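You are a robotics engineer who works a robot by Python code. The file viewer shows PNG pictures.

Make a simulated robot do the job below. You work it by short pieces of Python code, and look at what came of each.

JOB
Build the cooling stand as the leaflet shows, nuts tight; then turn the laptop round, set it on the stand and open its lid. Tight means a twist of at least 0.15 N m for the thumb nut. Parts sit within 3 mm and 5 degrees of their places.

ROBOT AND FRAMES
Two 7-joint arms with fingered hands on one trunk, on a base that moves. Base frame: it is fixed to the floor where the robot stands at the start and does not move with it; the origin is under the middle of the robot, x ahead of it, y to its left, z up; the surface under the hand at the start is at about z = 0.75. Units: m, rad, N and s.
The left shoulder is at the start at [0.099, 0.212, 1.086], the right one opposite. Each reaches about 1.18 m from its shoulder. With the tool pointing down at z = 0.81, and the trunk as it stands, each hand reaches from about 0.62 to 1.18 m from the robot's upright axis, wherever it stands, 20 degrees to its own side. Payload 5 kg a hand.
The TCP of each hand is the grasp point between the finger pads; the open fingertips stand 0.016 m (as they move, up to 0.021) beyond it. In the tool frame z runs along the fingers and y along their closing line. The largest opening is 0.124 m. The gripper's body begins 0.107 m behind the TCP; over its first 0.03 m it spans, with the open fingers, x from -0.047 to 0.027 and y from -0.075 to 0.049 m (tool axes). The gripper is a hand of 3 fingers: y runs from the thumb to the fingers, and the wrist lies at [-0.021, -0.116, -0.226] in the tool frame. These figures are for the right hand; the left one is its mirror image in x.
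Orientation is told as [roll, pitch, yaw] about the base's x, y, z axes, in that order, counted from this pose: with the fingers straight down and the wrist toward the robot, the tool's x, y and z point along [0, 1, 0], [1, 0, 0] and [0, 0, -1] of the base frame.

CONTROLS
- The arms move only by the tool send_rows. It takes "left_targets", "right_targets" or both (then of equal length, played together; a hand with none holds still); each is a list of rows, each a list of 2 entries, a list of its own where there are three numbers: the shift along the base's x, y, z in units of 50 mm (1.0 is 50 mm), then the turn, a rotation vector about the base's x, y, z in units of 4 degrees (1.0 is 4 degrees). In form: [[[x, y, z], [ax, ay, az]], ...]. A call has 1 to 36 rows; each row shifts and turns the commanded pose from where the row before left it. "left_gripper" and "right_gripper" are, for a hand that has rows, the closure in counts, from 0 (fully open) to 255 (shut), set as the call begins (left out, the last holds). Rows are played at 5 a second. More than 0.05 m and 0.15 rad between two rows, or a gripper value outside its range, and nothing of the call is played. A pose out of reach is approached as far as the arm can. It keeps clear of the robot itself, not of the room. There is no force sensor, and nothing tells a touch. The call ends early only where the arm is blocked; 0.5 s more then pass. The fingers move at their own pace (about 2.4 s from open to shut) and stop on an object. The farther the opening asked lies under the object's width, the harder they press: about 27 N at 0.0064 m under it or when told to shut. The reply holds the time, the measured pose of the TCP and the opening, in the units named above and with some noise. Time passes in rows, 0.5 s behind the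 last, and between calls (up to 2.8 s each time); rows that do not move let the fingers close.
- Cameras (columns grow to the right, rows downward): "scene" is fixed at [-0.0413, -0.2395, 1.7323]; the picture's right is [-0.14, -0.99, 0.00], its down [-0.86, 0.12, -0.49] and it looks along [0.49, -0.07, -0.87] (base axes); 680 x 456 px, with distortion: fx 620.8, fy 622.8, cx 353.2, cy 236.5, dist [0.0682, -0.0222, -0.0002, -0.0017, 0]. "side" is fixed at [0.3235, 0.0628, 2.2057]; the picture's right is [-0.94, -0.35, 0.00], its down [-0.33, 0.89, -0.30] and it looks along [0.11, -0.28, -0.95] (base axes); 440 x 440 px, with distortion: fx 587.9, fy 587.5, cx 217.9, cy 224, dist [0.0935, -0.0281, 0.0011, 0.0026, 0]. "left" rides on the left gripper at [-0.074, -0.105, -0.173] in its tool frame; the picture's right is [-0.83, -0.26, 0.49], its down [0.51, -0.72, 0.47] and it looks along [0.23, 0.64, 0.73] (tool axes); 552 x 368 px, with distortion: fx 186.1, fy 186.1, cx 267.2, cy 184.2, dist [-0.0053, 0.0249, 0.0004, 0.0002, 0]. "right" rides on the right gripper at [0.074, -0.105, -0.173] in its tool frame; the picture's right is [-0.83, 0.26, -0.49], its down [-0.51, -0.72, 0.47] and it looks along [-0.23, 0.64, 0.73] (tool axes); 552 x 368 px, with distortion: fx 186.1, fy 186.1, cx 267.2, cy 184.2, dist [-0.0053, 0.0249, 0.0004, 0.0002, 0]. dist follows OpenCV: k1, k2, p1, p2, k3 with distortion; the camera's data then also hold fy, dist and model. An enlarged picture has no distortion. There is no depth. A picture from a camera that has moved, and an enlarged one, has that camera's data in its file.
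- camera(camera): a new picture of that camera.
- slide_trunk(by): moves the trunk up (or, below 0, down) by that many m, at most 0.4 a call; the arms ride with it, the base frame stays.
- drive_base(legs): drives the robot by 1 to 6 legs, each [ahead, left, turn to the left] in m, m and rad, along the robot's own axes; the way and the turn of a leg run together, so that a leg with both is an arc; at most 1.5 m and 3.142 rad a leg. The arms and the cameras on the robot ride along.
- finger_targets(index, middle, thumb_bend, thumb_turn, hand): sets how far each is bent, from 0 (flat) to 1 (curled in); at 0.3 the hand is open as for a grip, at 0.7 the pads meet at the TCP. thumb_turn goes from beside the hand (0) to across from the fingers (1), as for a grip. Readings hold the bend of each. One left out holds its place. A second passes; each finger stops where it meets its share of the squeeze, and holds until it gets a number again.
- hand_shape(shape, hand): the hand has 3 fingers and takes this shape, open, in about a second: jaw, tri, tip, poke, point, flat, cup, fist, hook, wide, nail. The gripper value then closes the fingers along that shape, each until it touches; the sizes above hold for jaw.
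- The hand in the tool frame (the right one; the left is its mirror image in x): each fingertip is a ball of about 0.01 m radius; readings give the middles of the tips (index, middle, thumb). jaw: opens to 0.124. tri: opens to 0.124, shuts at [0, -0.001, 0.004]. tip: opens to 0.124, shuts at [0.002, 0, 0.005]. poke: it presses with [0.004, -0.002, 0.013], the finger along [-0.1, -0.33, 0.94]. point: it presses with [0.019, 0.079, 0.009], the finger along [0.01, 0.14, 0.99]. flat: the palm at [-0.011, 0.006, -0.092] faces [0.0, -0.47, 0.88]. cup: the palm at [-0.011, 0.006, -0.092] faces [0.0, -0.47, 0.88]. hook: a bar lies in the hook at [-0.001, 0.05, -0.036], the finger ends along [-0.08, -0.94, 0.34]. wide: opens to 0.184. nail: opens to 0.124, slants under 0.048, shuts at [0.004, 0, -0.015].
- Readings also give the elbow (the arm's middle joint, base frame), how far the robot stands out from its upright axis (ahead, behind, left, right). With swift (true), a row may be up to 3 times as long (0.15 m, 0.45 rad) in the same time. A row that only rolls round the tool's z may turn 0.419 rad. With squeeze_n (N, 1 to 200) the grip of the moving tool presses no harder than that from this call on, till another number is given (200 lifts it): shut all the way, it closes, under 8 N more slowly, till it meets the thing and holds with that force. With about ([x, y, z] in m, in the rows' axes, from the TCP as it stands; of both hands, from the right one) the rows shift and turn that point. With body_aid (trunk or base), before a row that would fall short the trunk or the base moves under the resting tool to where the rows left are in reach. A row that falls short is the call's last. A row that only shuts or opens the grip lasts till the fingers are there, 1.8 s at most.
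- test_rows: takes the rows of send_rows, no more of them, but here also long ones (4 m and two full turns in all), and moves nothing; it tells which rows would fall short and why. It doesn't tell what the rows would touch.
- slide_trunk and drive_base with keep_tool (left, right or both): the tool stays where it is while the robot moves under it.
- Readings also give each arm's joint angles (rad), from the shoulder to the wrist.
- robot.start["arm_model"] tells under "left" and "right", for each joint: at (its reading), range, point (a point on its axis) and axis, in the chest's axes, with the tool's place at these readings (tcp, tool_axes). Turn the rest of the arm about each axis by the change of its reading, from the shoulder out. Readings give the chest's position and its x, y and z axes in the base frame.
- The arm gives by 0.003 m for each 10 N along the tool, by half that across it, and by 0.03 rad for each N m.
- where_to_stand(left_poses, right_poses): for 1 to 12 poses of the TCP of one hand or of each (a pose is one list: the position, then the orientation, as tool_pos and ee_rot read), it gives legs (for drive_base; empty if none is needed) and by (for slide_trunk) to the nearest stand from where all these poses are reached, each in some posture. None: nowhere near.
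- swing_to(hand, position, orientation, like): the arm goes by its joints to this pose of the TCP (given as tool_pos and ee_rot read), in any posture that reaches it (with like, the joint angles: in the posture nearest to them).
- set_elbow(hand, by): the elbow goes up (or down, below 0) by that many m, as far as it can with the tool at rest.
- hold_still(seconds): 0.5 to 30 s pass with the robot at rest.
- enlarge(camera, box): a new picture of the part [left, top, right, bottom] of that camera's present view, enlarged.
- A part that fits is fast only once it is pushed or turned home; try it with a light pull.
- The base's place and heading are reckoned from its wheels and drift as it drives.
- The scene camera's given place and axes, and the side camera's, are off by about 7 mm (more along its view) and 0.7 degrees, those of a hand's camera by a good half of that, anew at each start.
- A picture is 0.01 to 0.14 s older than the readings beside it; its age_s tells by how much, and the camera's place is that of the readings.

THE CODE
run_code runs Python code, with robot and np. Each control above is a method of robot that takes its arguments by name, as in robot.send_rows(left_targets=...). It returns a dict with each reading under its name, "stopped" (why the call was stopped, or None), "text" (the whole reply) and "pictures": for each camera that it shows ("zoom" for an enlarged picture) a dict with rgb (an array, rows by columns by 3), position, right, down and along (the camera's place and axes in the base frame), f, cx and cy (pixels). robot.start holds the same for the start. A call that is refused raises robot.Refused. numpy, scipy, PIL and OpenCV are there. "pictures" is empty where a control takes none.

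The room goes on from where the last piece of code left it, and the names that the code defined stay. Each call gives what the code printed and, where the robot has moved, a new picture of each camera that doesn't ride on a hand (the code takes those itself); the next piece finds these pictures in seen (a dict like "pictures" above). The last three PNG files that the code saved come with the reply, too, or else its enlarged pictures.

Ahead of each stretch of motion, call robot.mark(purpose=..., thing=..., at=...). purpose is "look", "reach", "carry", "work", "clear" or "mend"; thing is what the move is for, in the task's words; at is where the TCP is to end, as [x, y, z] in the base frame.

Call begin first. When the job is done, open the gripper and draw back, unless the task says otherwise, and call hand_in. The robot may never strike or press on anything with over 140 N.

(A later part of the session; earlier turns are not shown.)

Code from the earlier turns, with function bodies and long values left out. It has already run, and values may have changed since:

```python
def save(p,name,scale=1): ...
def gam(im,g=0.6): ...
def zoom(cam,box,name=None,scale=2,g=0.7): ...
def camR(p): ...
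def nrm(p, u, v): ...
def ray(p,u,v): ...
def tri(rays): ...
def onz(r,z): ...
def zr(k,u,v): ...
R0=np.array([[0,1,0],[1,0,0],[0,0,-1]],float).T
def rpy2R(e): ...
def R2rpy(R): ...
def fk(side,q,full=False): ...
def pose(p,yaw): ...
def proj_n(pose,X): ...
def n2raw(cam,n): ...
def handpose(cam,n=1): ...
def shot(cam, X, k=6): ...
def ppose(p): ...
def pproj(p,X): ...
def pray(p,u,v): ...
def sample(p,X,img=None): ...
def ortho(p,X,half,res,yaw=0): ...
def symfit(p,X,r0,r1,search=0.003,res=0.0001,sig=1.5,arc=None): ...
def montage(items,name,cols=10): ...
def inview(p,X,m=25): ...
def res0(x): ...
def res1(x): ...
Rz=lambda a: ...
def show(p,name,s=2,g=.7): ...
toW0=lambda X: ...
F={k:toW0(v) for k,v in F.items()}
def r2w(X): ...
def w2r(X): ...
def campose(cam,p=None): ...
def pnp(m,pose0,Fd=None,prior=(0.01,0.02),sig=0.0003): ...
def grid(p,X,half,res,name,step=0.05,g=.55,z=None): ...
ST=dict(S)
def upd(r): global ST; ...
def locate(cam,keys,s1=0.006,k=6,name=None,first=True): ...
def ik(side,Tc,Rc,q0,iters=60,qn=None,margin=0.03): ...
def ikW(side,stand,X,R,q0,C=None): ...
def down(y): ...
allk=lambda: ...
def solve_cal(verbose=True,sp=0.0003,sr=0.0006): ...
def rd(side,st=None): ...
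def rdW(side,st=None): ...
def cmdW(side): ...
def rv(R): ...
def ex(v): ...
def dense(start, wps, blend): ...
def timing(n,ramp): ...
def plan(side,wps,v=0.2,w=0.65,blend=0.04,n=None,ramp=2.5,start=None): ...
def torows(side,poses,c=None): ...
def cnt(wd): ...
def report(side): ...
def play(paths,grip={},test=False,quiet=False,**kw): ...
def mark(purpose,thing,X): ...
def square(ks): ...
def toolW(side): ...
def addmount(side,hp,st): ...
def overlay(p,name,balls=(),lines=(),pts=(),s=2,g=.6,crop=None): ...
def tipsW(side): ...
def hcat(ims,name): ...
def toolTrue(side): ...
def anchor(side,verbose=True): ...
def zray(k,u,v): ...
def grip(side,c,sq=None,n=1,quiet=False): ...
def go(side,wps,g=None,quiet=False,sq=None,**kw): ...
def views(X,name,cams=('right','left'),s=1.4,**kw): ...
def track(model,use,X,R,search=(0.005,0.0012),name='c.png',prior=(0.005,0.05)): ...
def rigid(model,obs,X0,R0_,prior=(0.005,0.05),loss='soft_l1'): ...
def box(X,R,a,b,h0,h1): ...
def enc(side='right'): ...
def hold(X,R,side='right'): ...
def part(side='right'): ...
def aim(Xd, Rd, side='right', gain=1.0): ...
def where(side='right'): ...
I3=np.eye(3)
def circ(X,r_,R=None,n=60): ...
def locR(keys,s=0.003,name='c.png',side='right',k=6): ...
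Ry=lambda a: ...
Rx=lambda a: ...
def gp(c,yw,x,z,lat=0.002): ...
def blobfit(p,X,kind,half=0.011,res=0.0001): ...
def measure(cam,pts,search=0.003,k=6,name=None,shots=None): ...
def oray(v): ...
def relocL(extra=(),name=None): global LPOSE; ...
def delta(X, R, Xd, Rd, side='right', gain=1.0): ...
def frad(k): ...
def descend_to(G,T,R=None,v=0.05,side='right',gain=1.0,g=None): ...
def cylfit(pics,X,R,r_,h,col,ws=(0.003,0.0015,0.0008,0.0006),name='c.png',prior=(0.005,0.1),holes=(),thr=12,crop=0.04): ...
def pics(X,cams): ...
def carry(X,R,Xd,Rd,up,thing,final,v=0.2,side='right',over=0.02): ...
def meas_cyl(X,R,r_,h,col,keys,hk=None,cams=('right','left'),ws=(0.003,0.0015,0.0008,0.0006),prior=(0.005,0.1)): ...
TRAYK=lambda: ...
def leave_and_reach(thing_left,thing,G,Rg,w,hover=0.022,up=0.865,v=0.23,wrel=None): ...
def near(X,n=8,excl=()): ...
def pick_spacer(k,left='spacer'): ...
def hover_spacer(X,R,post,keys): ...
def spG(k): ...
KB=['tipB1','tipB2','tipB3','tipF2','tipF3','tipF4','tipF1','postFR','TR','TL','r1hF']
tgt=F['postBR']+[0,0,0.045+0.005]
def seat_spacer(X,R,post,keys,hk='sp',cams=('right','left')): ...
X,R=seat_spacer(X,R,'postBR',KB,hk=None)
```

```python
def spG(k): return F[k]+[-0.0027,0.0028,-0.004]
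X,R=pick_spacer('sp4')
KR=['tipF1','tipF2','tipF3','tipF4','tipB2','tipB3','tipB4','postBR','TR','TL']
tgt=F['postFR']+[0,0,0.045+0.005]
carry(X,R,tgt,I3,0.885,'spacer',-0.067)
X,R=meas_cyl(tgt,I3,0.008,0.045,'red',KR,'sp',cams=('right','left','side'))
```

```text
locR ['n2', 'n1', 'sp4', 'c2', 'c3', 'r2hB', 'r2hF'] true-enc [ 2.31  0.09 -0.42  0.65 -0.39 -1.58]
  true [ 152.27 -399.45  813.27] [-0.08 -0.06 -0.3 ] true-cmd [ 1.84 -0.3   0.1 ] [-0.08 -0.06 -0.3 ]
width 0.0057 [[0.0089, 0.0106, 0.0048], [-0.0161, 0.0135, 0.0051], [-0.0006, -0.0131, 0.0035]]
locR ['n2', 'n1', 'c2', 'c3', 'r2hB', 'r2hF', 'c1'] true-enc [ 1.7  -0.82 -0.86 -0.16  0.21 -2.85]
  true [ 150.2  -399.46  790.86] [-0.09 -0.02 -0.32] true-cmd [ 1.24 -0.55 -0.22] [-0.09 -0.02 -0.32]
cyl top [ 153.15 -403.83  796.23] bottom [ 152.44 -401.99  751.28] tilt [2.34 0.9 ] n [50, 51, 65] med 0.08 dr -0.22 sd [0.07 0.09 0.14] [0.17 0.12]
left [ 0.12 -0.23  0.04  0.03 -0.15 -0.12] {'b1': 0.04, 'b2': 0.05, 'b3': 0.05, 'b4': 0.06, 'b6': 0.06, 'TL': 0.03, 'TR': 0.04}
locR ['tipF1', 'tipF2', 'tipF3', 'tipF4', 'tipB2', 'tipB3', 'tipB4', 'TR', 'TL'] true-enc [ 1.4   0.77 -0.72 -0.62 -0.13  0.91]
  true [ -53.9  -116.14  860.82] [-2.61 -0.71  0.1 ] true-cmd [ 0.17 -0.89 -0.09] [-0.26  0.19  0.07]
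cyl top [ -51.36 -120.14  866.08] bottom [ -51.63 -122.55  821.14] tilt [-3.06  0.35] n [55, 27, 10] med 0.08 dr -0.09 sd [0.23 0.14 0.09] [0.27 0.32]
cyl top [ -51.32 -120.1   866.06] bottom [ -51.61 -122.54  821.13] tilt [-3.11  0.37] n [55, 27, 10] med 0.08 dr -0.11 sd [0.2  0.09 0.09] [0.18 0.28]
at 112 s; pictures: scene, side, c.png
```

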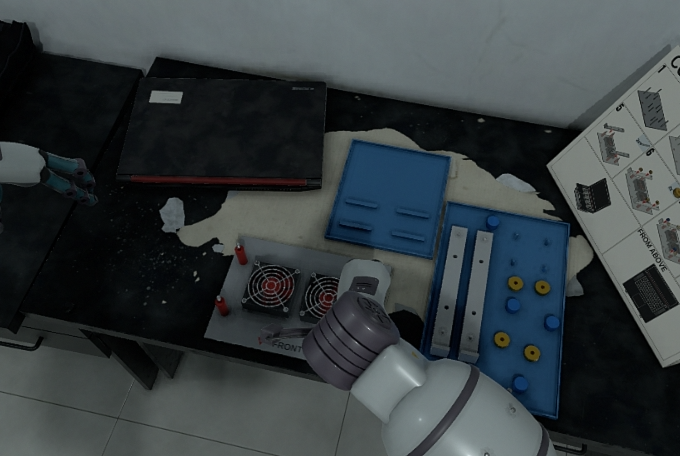

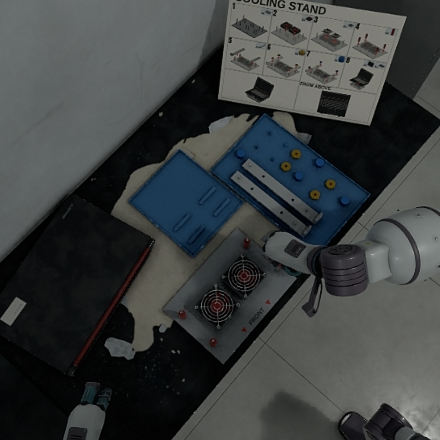

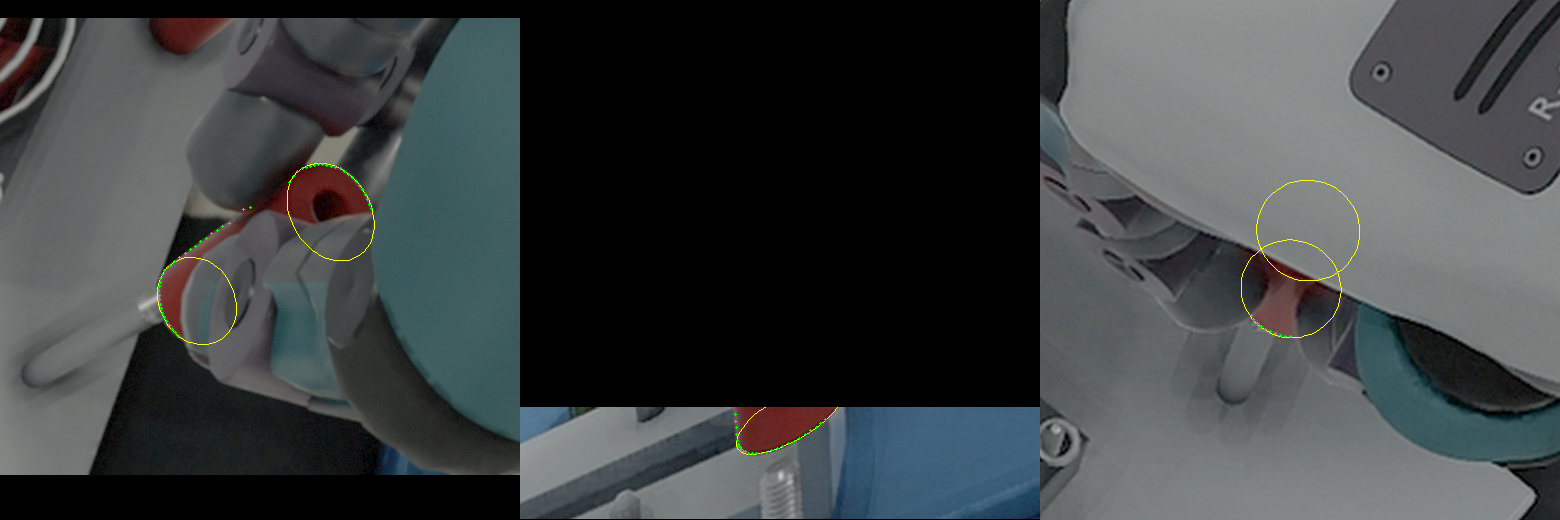

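```python
X,R=seat_spacer(X,R,'postFR',KR,cams=('right','left','side'))
```

```text
err [-1.6464 -2.5925]
left [-0.2  -0.14  0.05 -0.22  0.18  0.07] {'b1': 0.02, 'b2': 0.03, 'b3': 0.06, 'b4': 0.05, 'b6': 0.1, 'TL': 0.04, 'TR': 0.02}
locR ['tipF1', 'tipF3', 'tipF4', 'tipB2', 'tipB3', 'tipB4', 'postBR', 'TR', 'TL'] true-enc [ 1.66  0.77 -0.62  0.49 -0.27 -0.72]
  true [ -52.79 -116.17  858.29] [ 0.5  -1.19 -0.36] true-cmd [ 0.23 -1.31  0.36] [-0.27  0.08 -0.32]
cyl top [ -49.83 -120.37  863.13] bottom [ -50.95 -121.71  818.16] tilt [-1.71  1.42] n [57, 41, 13] med 0.08 dr -0.16 sd [0.19 0.13 0.09] [0.22 0.26]
cyl top [ -49.88 -120.32  863.14] bottom [ -50.95 -121.74  818.17] tilt [-1.81  1.36] n [58, 41, 13] med 0.09 dr -0.14 sd [0.19 0.13 0.09] [0.23 0.26]
err [-0.9777 -1.7906]
left [-0.11  0.03  0.11  0.08 -0.02 -0.02] {'b1': 0.03, 'b2': 0.04, 'b3': 0.04, 'b4': 0.04, 'b6': 0.11, 'TL': 0.03, 'TR': 0.05}
locR ['tipF1', 'tipF2', 'tipF3', 'tipF4', 'tipB2', 'tipB3', 'tipB4', 'TR', 'TL'] true-enc [ 0.48 -0.68  0.23  0.14 -1.07  0.2 ]
  true [ -53.54 -114.77  858.52] [ 2.46 -2.54 -0.06] true-cmd [-0.57 -0.35  1.31] [-0.12  0.09  0.03]
cyl top [ -50.61 -119.26  863.04] bottom [ -50.56 -118.93  818.04] tilt [ 0.41 -0.07] n [60, 44, 25] med 0.08 dr -0.14 sd [0.11 0.13 0.07] [0.22 0.17]
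cyl top [ -50.65 -119.19  863.06] bottom [ -50.56 -118.94  818.06] tilt [ 0.33 -0.11] n [59, 44, 25] med 0.10 dr -0.13 sd [0.12 0.13 0.07] [0.22 0.18]
err [-0.5909  1.0146]
left [ 0.11  0.21 -0.16  0.21 -0.02  0.05] {'b1': 0.02, 'b2': 0.03, 'b3': 0.06, 'b4': 0.07, 'b6': 0.08, 'TL': 0.05, 'TR': 0.05}
locR ['tipF1', 'tipF2', 'tipF3', 'tipF4', 'tipB2', 'tipB3', 'tipB4', 'TR', 'TL'] true-enc [ 2.41  0.25 -0.22  0.53 -1.13 -1.24]
  true [ -52.41 -115.97  856.54] [ 2.09 -2.65 -0.12] true-cmd [ 0.05 -0.95  0.59] [-0.17 -0.14 -0.04]
cyl top [ -49.36 -120.44  861.24] bottom [ -49.56 -120.1   816.24] tilt [0.44 0.25] n [59, 48, 22] med 0.11 dr -0.19 sd [0.1  0.13 0.07] [0.25 0.15]
cyl top [ -49.37 -120.38  861.24] bottom [ -49.56 -120.12  816.24] tilt [0.33 0.24] n [58, 48, 22] med 0.11 dr -0.19 sd [0.11 0.13 0.07] [0.24 0.17]
err [ 0.409 -0.166]
t 116.4
right W [ -54.6 -114.7  795.1] rpy [ 2.  -2.6 -0. ] err [-1.8  0.2  1.2] [-0.22 -0.12  0.04] w 0.0036 q [0.724, 0.878, -0.824, 2.257, 0.244, -1.325, 1.079]
at 116 s; pictures: scene, side, c.png, a.png
```

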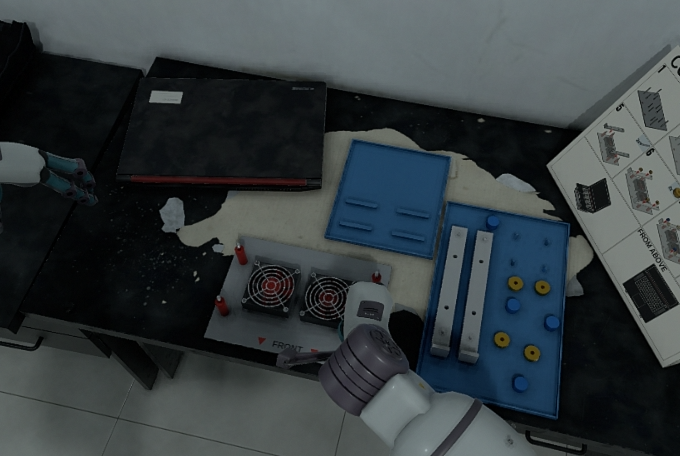

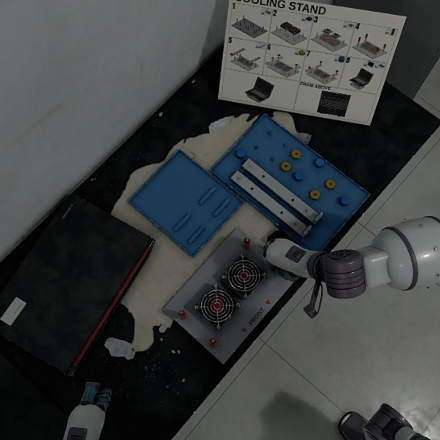

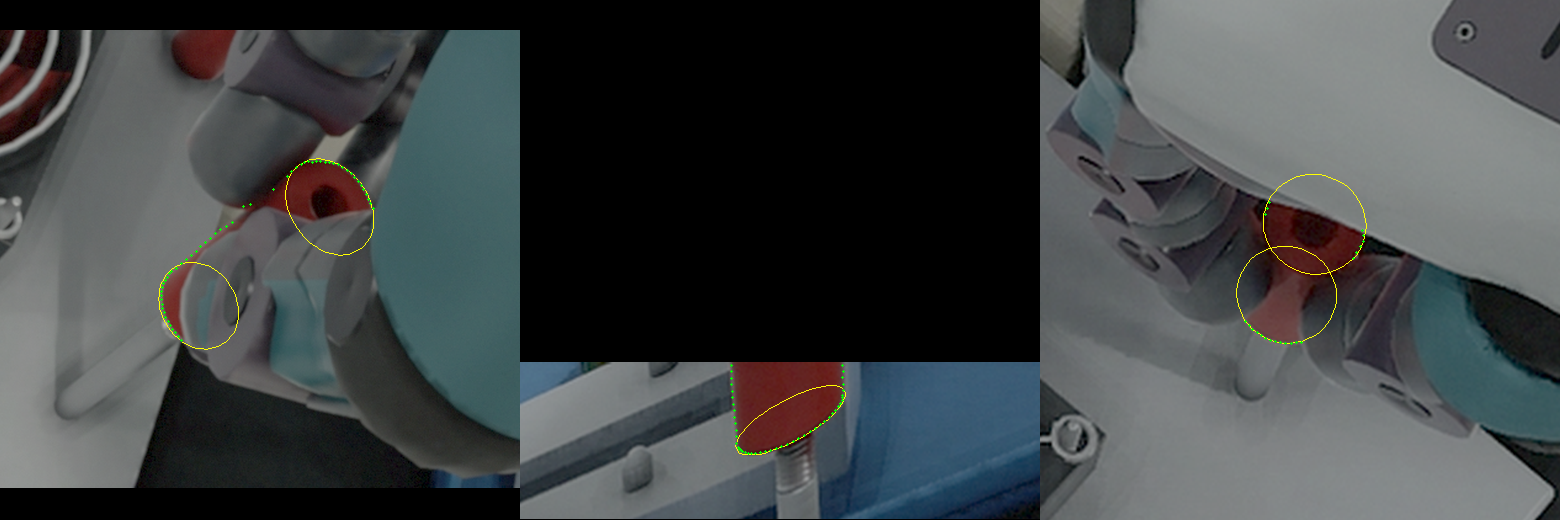

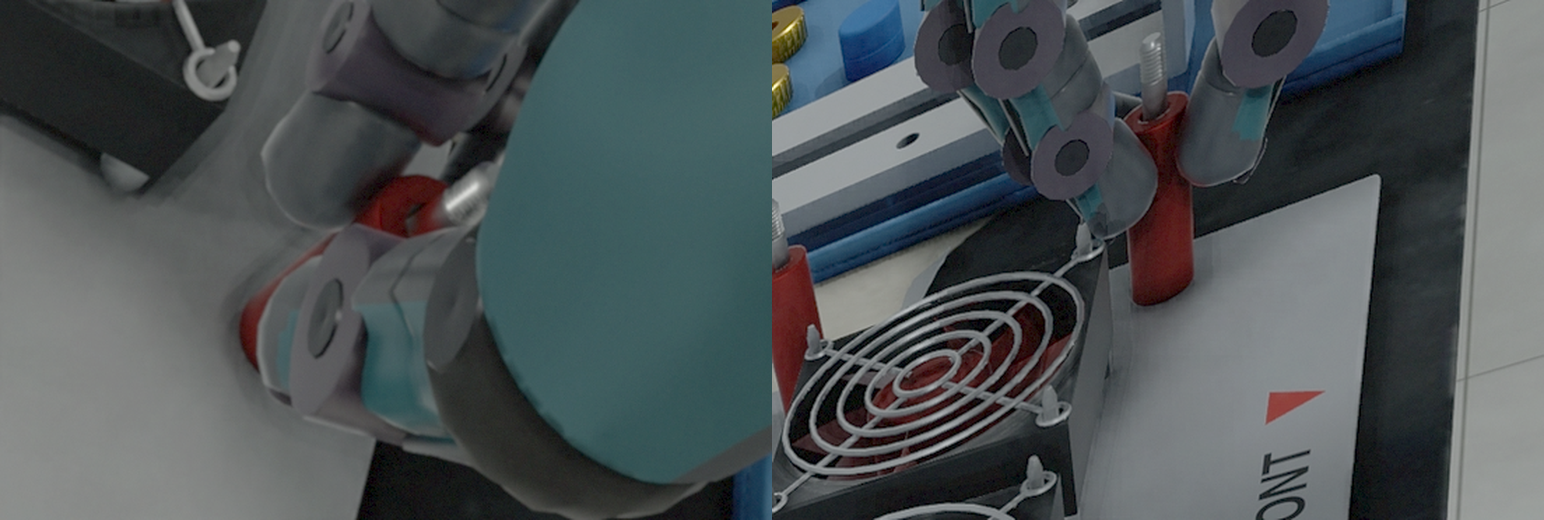

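```python
print(ST['right_grip_width'])
p=shot('side',[0.10,-0.27,0.76],3.2);grid(p,[0.07,-0.29,0.7651],0.16,0.0003,'a.png',step=0.02,g=.45)
p=shot('left',[0.155,-0.24,0.755]);overlay(p,'b.png',s=2.6,g=.4)
p=shot('scene',[0.16,-0.27,0.76]);overlay(p,'c.png',s=2,g=.4)
```

```text
0.0036
at 116 s; pictures: a.png, b.png, c.png
```

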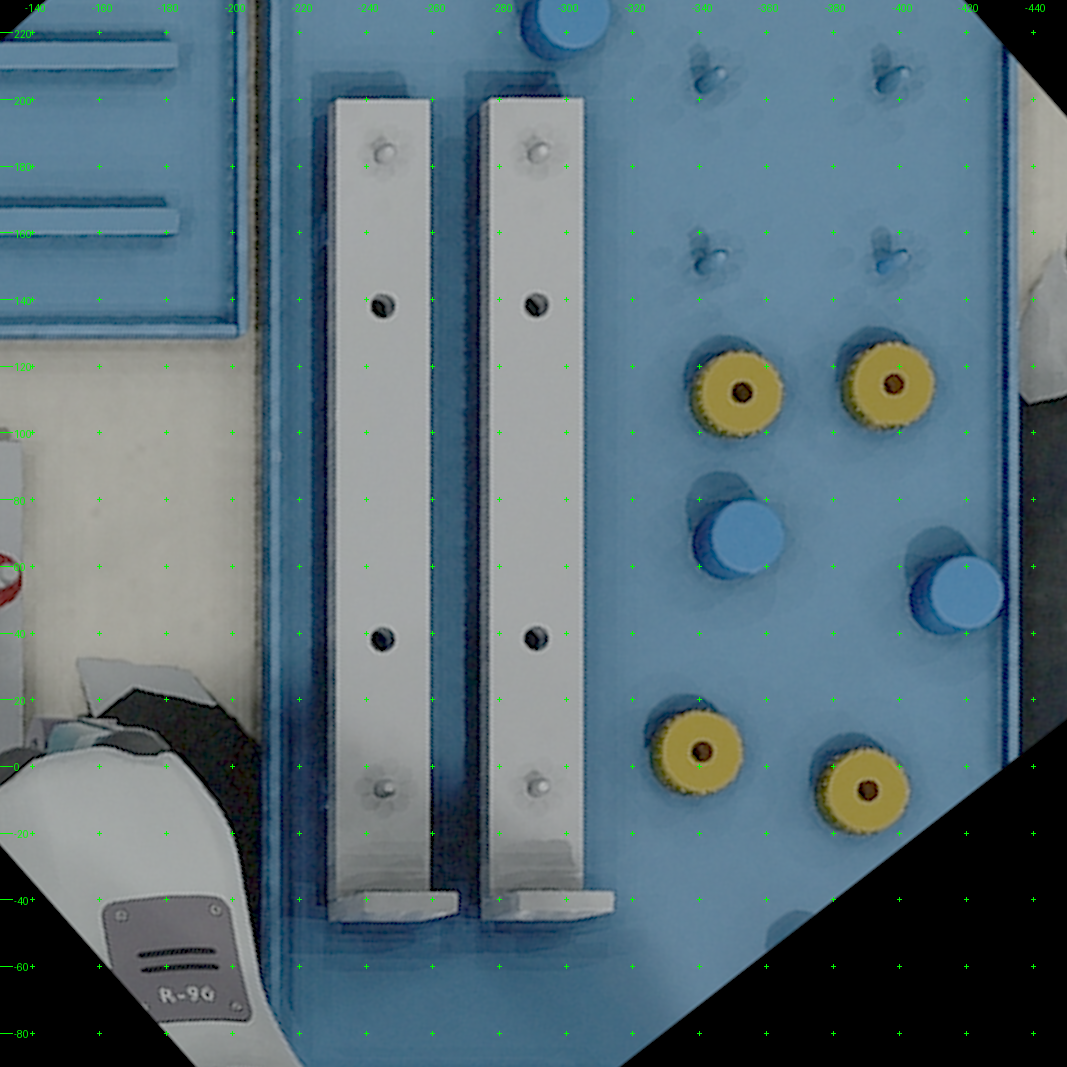

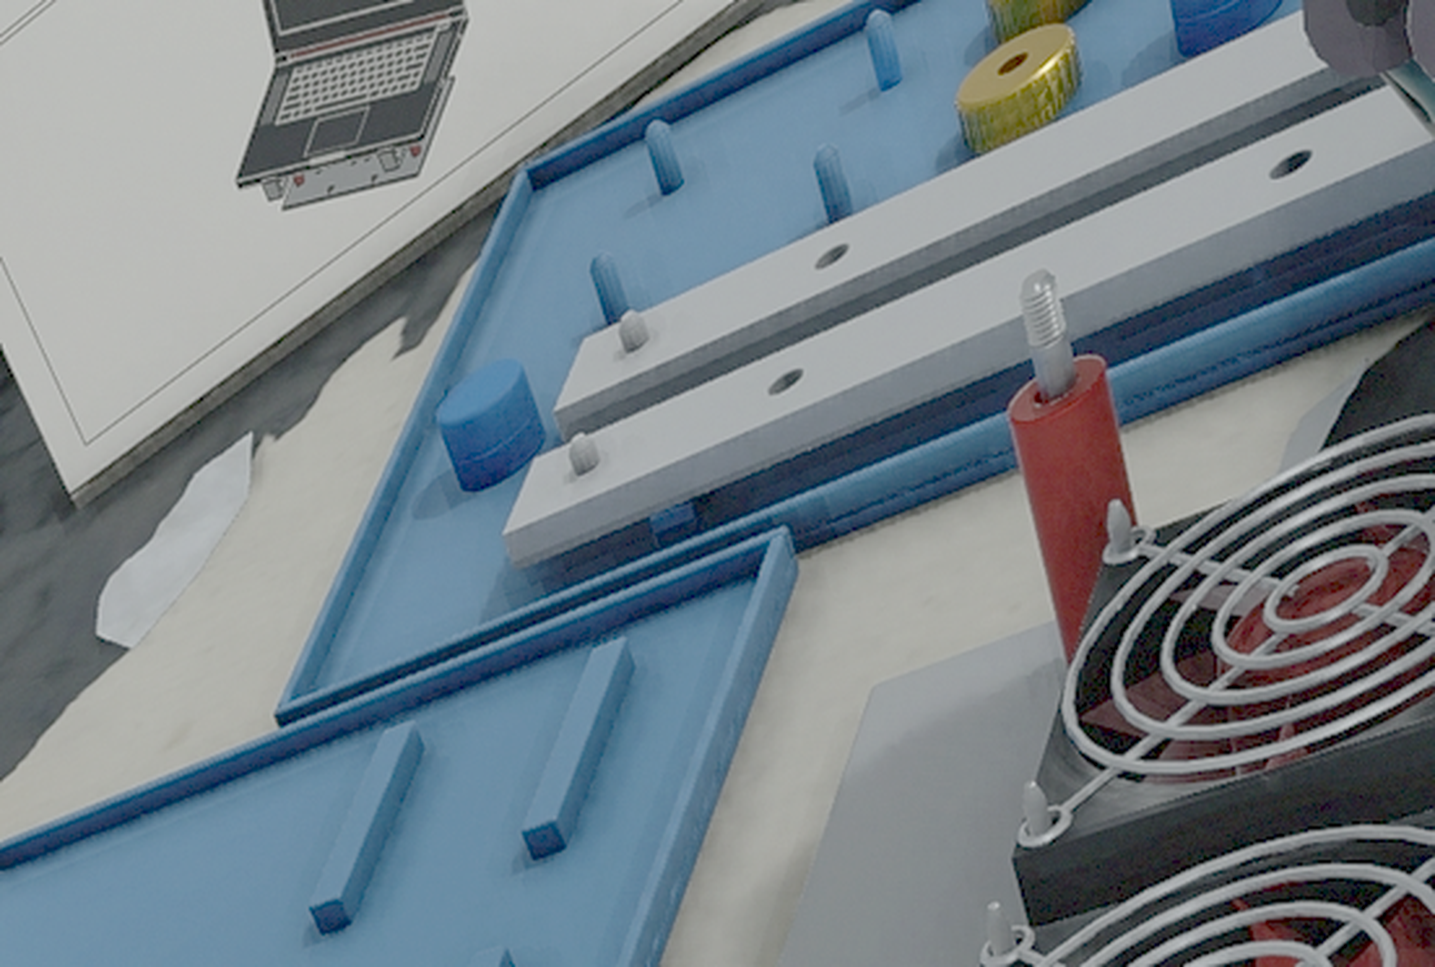

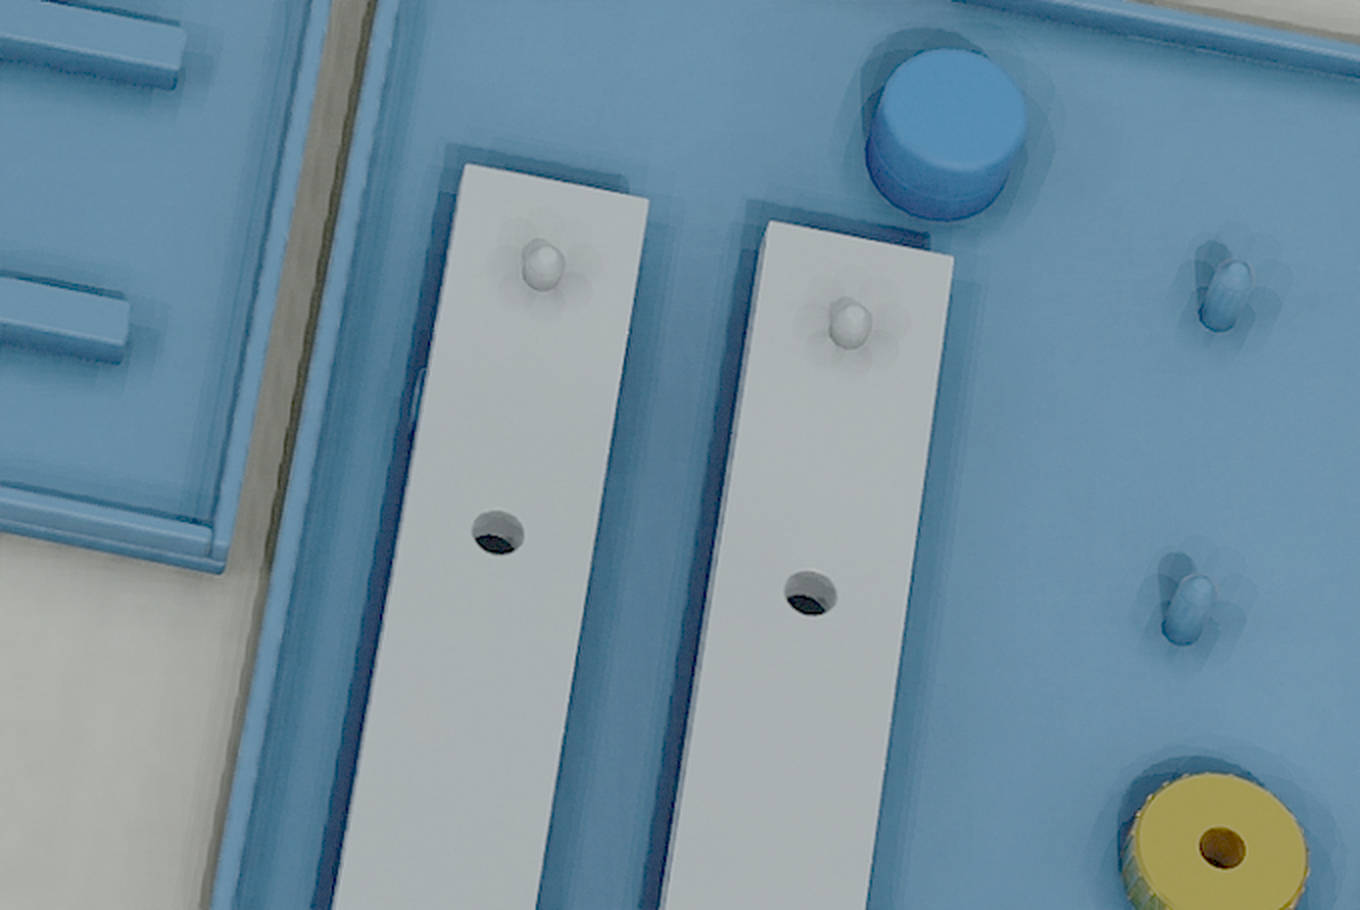

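```python
R90=Rz(np.pi/2)@Ry(np.radians(-1.5))@R0
TH33=np.array([0,-0.0271,0.0034])
thumbV=np.array([0.0675,-0.2672,0.7651+0.007])
G=thumbV-R90@TH33;print(G,G+R90@[0.0088,0.026,0.005],G+R90@[-0.016,0.026,0.005])
T0,R0c=cmdW('right')
pth=plan('right',[([T0[0],T0[1],0.85],R0c,0.03),([G[0],G[1],0.85],R90,0.035),(G+[0,0,0.018],R90)],v=0.23,w=0.72)
play({'right':pth},test=True)
```

```text
[ 0.0675 -0.2402  0.7762] [ 0.0587 -0.2141  0.7719] [ 0.0835 -0.2141  0.7719]
15 rows: every row is in reach
right fingertips at the last pose, as now bent (base frame): [[0.375, -0.441, 0.793], [0.399, -0.448, 0.794], [0.375, -0.466, 0.793]]
at 116 s; pictures: scene, side
```

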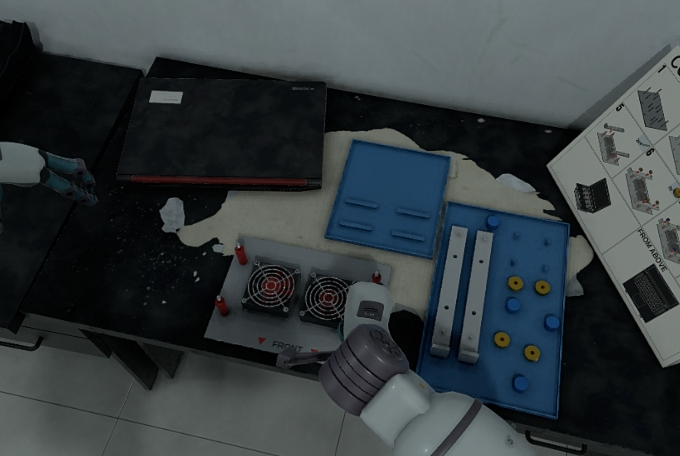

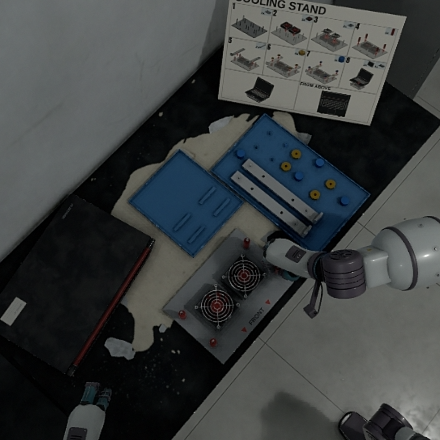

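```python
R90=Rz(np.pi/2)@Ry(np.radians(-2.5))@R0
G=thumbV-R90@TH33
mark('clear','spacer',[T0[0],T0[1],0.85]);grip('right',cnt(0.033),quiet=True)
mark('reach','rail',G)
go('right',[([T0[0],T0[1],0.85],R0c,0.03),([G[0],G[1],0.85],R90,0.035),(G+[0,0,0.018],R90)],v=0.23,w=0.72)
print(ST['right_fingertips'],ST['right_elbow'])
T,Rt=locR(['r1hF','r2hF','r1hB','r2hB','n1','n3','n4','c2','c4','TR','postFR','postBR'])
print((T+Rt@TH33)*1000)
relocL()
views([0.07,-0.25,0.775],'a.png',cams=('right','scene'),g=.55,balls=[(T+Rt@TH33,0.0106),(T+Rt@[0.0088,0.026,0.005],0.0096),(T+Rt@[-0.016,0.0265,0.005],0.0096)])
```

```text
t 121.5
right W [  66.1 -240.5  795.1] rpy [ 0.2 -2.6 90.1] err [-1.4 -0.2  0.5] [0.05 0.18 0.1 ] w 0.0322 q [1.143, 0.909, -0.897, 1.487, 1.763, -1.251, -1.279]
[[0.0099, 0.026, 0.0052], [-0.0158, 0.0258, 0.0045], [-0.0002, -0.0263, 0.0047]] [-0.083, -0.577, 1.0644]
locR ['r1hF', 'r2hF', 'r2hB', 'n1', 'n3', 'c2', 'TR', 'postFR'] true-enc [-0.04 -2.15  0.03  0.55  0.82 -1.45]
  true [  67.94 -241.08  794.59] [ 0.05 -2.51 90.07] true-cmd [ 0.44 -0.81 -0.09] [0.01 0.05 0.07]
[  67.9728 -268.0059  790.008 ]
left [ 0.25  0.1   0.04  0.06 -0.14  0.04] {'b1': 0.03, 'b2': 0.03, 'b3': 0.05, 'b4': 0.06, 'b6': 0.1, 'TL': 0.01, 'TR': 0.01}
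at 121 s; pictures: scene, side, c.png, a.png
```

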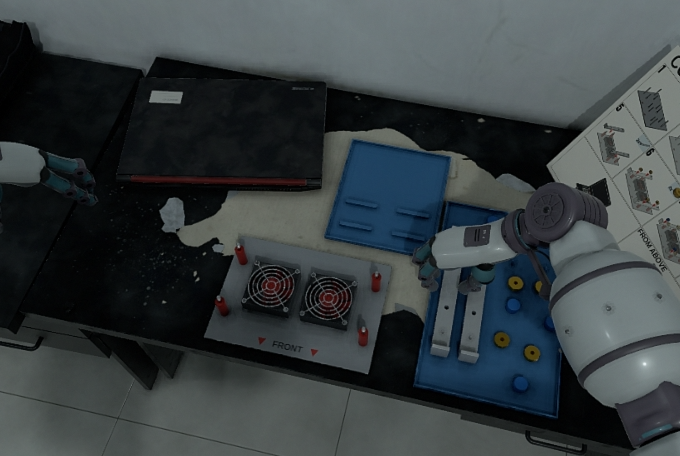

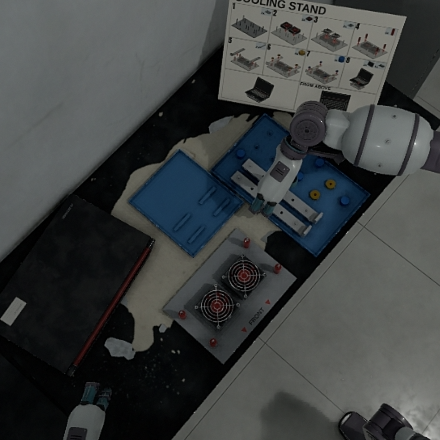

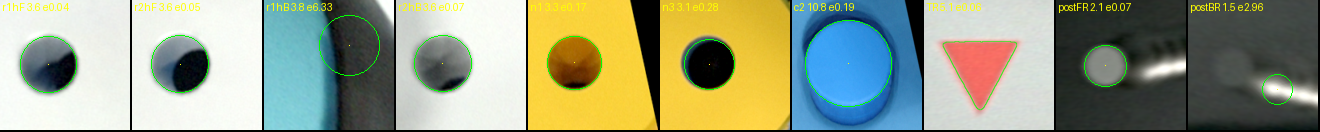

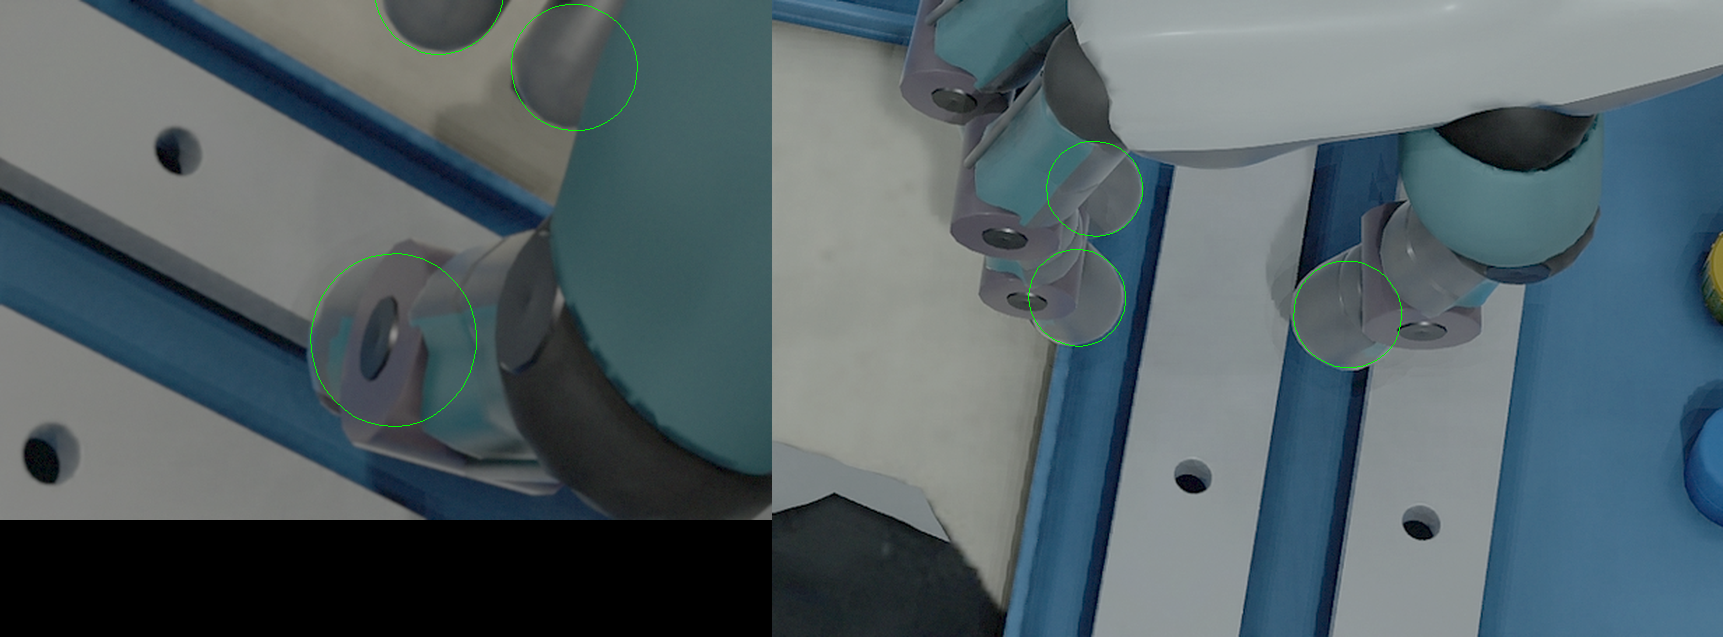

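```python
anchor('right')
go('right',[(G+[0,0,0.008],R90,0.003),(G,R90,0.0008),(G+[0,0.0080,0],R90)],v=0.025)
m=measure('scene',{k:F[k]+[0,0.006,0] for k in['r1hF']}|{'r2hF':F['r2hF']},0.008)
for k in m: print(k,(m[k]['W']-F[k])*1000)
m=measure('side',{'r1hB':F['r1hB']+[0,0.006,0],'r1hF':F['r1hF']+[0,0.006,0]},0.008)
for k in m: print(k,(m[k]['W']-F[k])*1000)
views([0.07,-0.25,0.765],'a.png',cams=('right','scene'),g=.55)
```

```text
anchor right [  67.94 -241.08  794.59] [ 0.05 -2.51 90.07] shift [ 0.44 -0.81 -0.09] [0.01 0.05 0.07]
t 123.5
right W [  65.2 -230.9  778. ] rpy [-0.1 -2.4 90.1] err [-2.3  1.4  1.4] [-0.12 -0.05  0.14] w 0.0339 q [1.14, 0.897, -0.92, 1.48, 1.754, -1.225, -1.283]
r1hF [0.4333 7.8115 0.    ]
r2hF [-0.0716 -0.1123  0.    ]
r1hB [0.3115 4.3649 0.    ]
r1hF [0.3276 7.8932 0.    ]
at 123 s; pictures: scene, side, a.png
```

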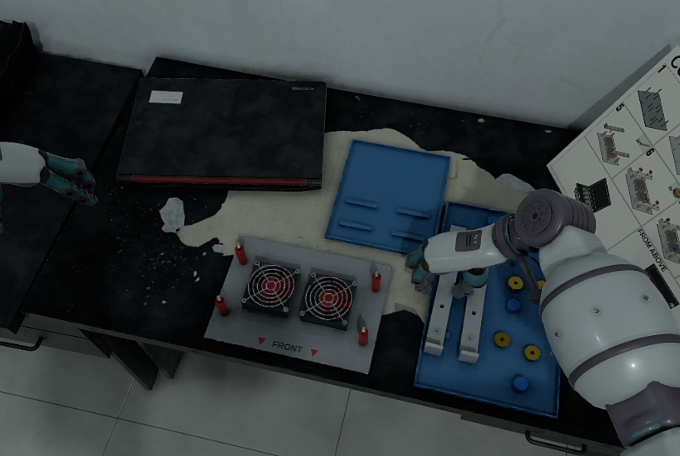

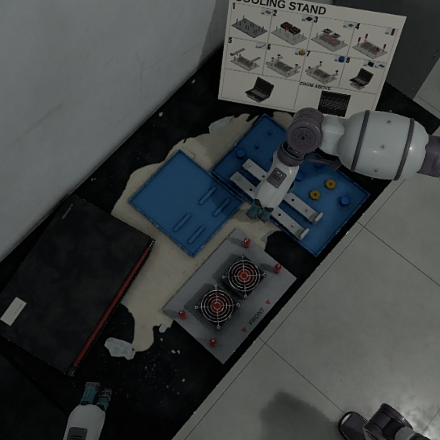

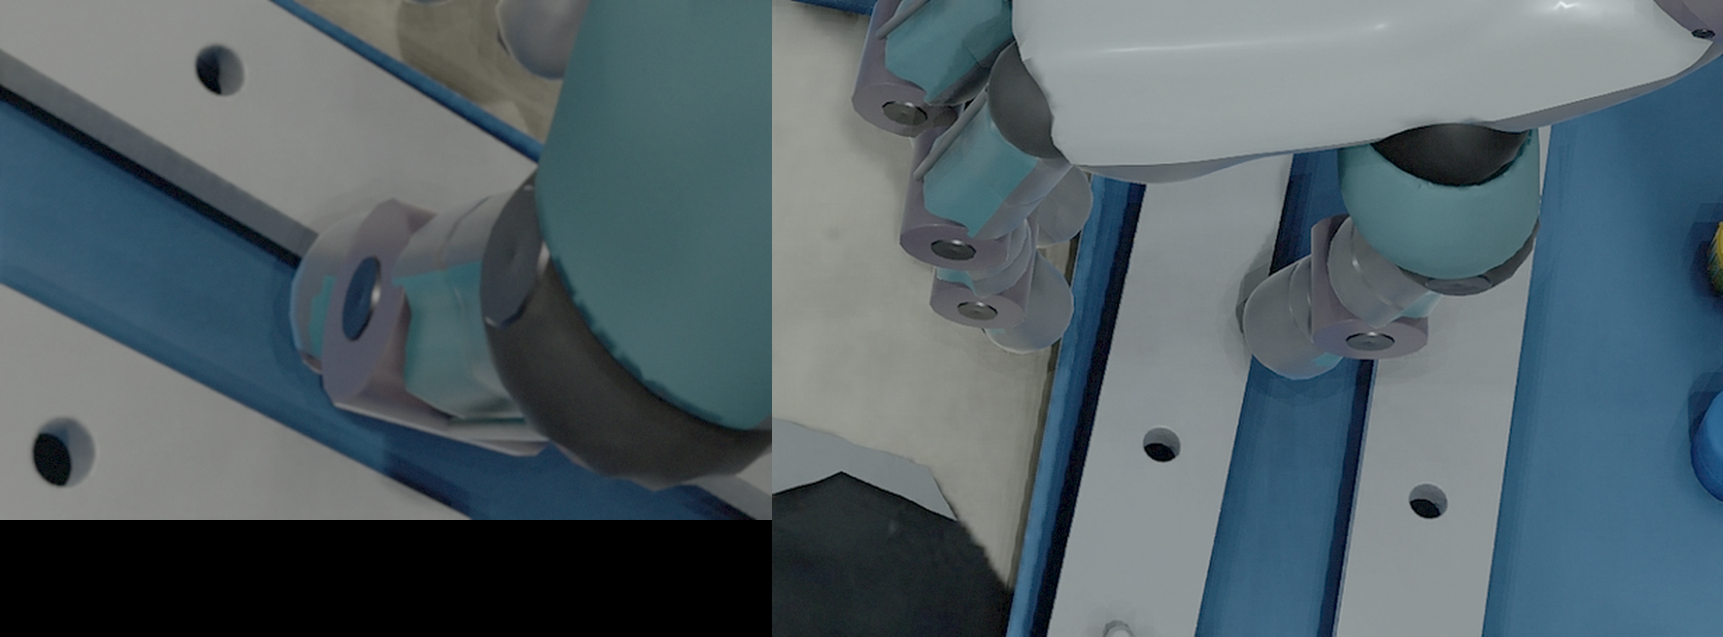

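```python
R88=Rz(np.radians(-2))@R90
G2=np.array([0.0675,-0.2636,0.7673])-R88@TH33
c=cmdW('right')
go('right',[(G2+[0,0,0.004],R88,0.001),(G2,R88)],v=0.02)
T,Rt=locR(['r2hF','r2hB','n1','n3','c2','TR','postFR'],name=None);print((T+Rt@TH33)*1000)
grip('right',255,16,n=2)
views([0.07,-0.25,0.765],'a.png',cams=('right','scene'),g=.55)
views([0.07,-0.24,0.765],'b.png',cams=('left',),g=.55,s=2.4)
```

```text
t 124.6
right W [  65.3 -235.9  772.4] rpy [ 0.1 -2.4 88. ] err [-3.1  0.8  0.6] [-0.11  0.12  0.03] w 0.0339 q [1.126, 0.902, -0.915, 1.478, 1.747, -1.201, -1.265]
locR ['r2hF', 'r2hB', 'n3', 'c2', 'TR', 'postFR'] true-enc [ 0.14 -1.07 -0.15  2.47  0.84  0.42]
  true [  67.77 -235.69  771.72] [ 0.04 -2.36 88.04] true-cmd [-0.67  1.   -0.16] [-0.14  0.05  0.04]
[  66.8441 -262.6091  767.2054]
t 125.9
right W [  66.8 -236.4  776.2] rpy [ 0.  -2.4 88. ] err [-1.7  0.3  4.4] [-0.12  0.01  0.03] w 0.0243 q [1.127, 0.902, -0.911, 1.478, 1.749, -1.203, -1.265]
[[0.0095, 0.0166, 0.0028], [-0.0155, 0.0183, 0.0048], [0.0017, -0.0184, 0.0016]] [0.68, 0.64, 0.62, 1.0]
at 126 s; pictures: scene, side, a.png, b.png
```

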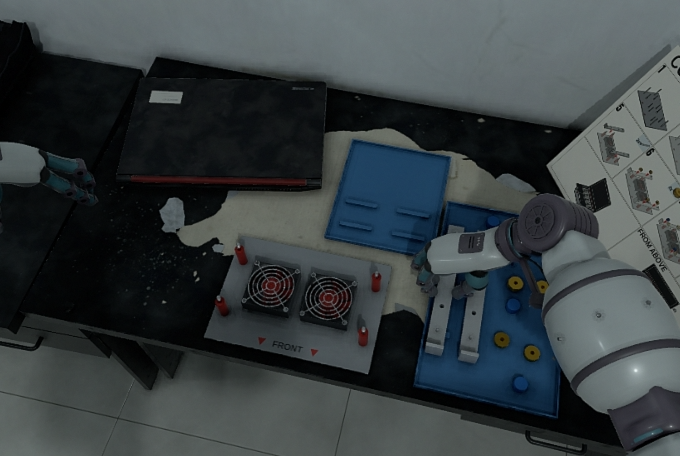

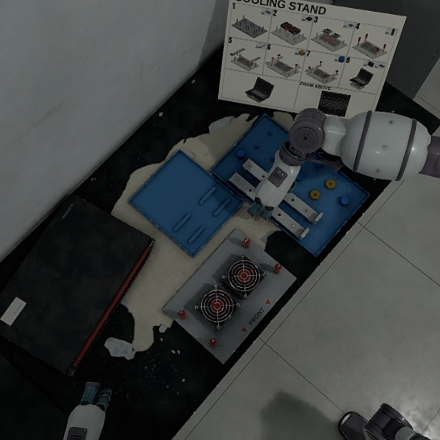

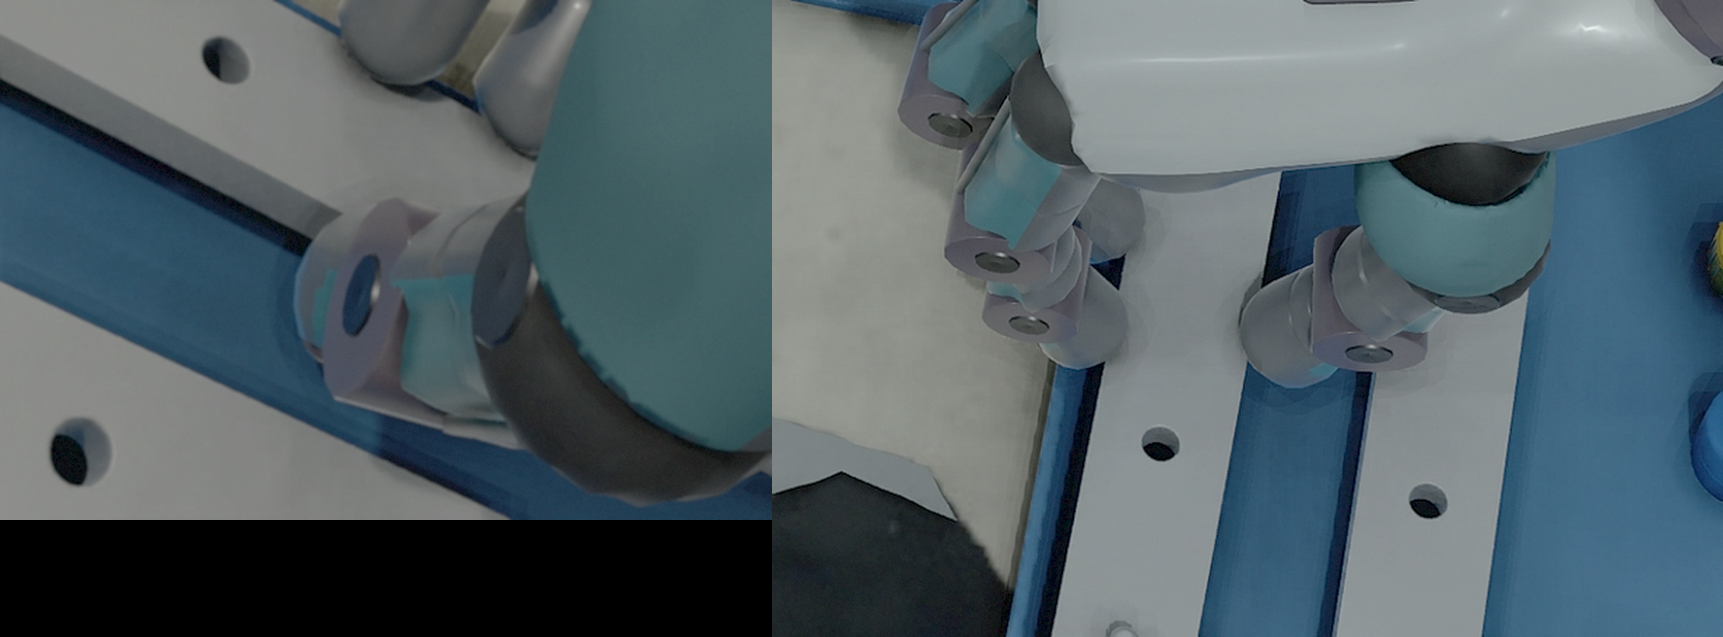

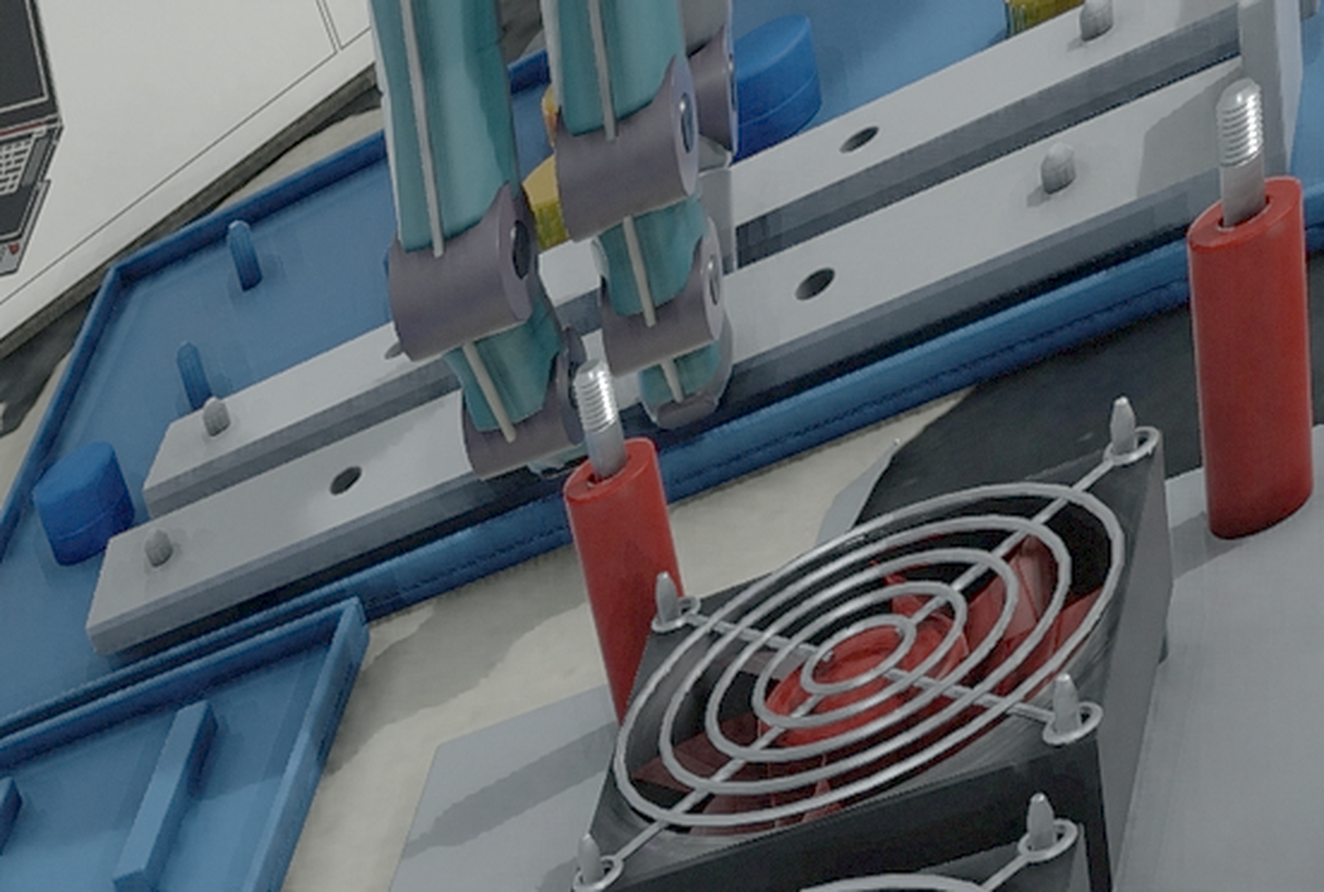

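```python
FI=np.array([-0.0036,0.0262,0.005])   # middle between the two fingertips, jaw at 33 mm
R90=Rz(np.pi/2)@Ry(np.radians(-1.0))@R0
fingV=np.array([0.071,-0.2665,0.7651+0.0025])
G=fingV-R90@FI;print(G,G+R90@TH33)
c=cmdW('right')
mark('mend','rail',G)
go('right',[(c[0]+[0,0,0.022],R88,0.008),(G+[0,0,0.024],R90,0.006),(G+[0,0,0.012],R90)],v=0.08,g=cnt(0.033))
m=measure('side',{'r1hB':F['r1hB']+[0,0.005,0],'r1hF':F['r1hF']+[0,0.007,0]},0.004)
for k in m: print(k,(m[k]['W']-F[k])*1000);F[k]=m[k]['W']
T,Rt=locR(['r1hF','r2hF','n1','n2','n3','n4','c2','c3','c4','TR','postFR']);print((T+Rt@FI)*1000,ST['right_fingertips'])
```

```text
[ 0.0674 -0.2928  0.7721] [ 0.0674 -0.3198  0.7683]
t 127.8
right W [  65.9 -292.9  785.5] rpy [ 0.1 -1.1 89.6] err [-1.5 -0.2  1.3] [ 0.12  0.12 -0.43] w 0.0318 q [1.138, 0.949, -0.897, 1.431, 1.789, -1.267, -1.356]
r1hB [0.4463 8.1541 0.    ]
r1hF [ 0.5725 11.1432  0.    ]
locR ['r1hF', 'r2hF', 'n1', 'n2', 'n3', 'n4', 'c2', 'c4', 'TR', 'postFR'] true-enc [ 0.25 -0.37 -1.25  2.38  0.47 -0.38]
  true [  67.62 -292.15  784.29] [-0.01 -1.27 89.52] true-cmd [0.22 0.63 0.15] [ 0.27 -0.01 -0.48]
[  71.445  -265.8801  779.8747] [[0.0096, 0.0259, 0.0051], [-0.0152, 0.0257, 0.0051], [0.0006, -0.0282, 0.004]]
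at 128 s; pictures: scene, side, c.png
```

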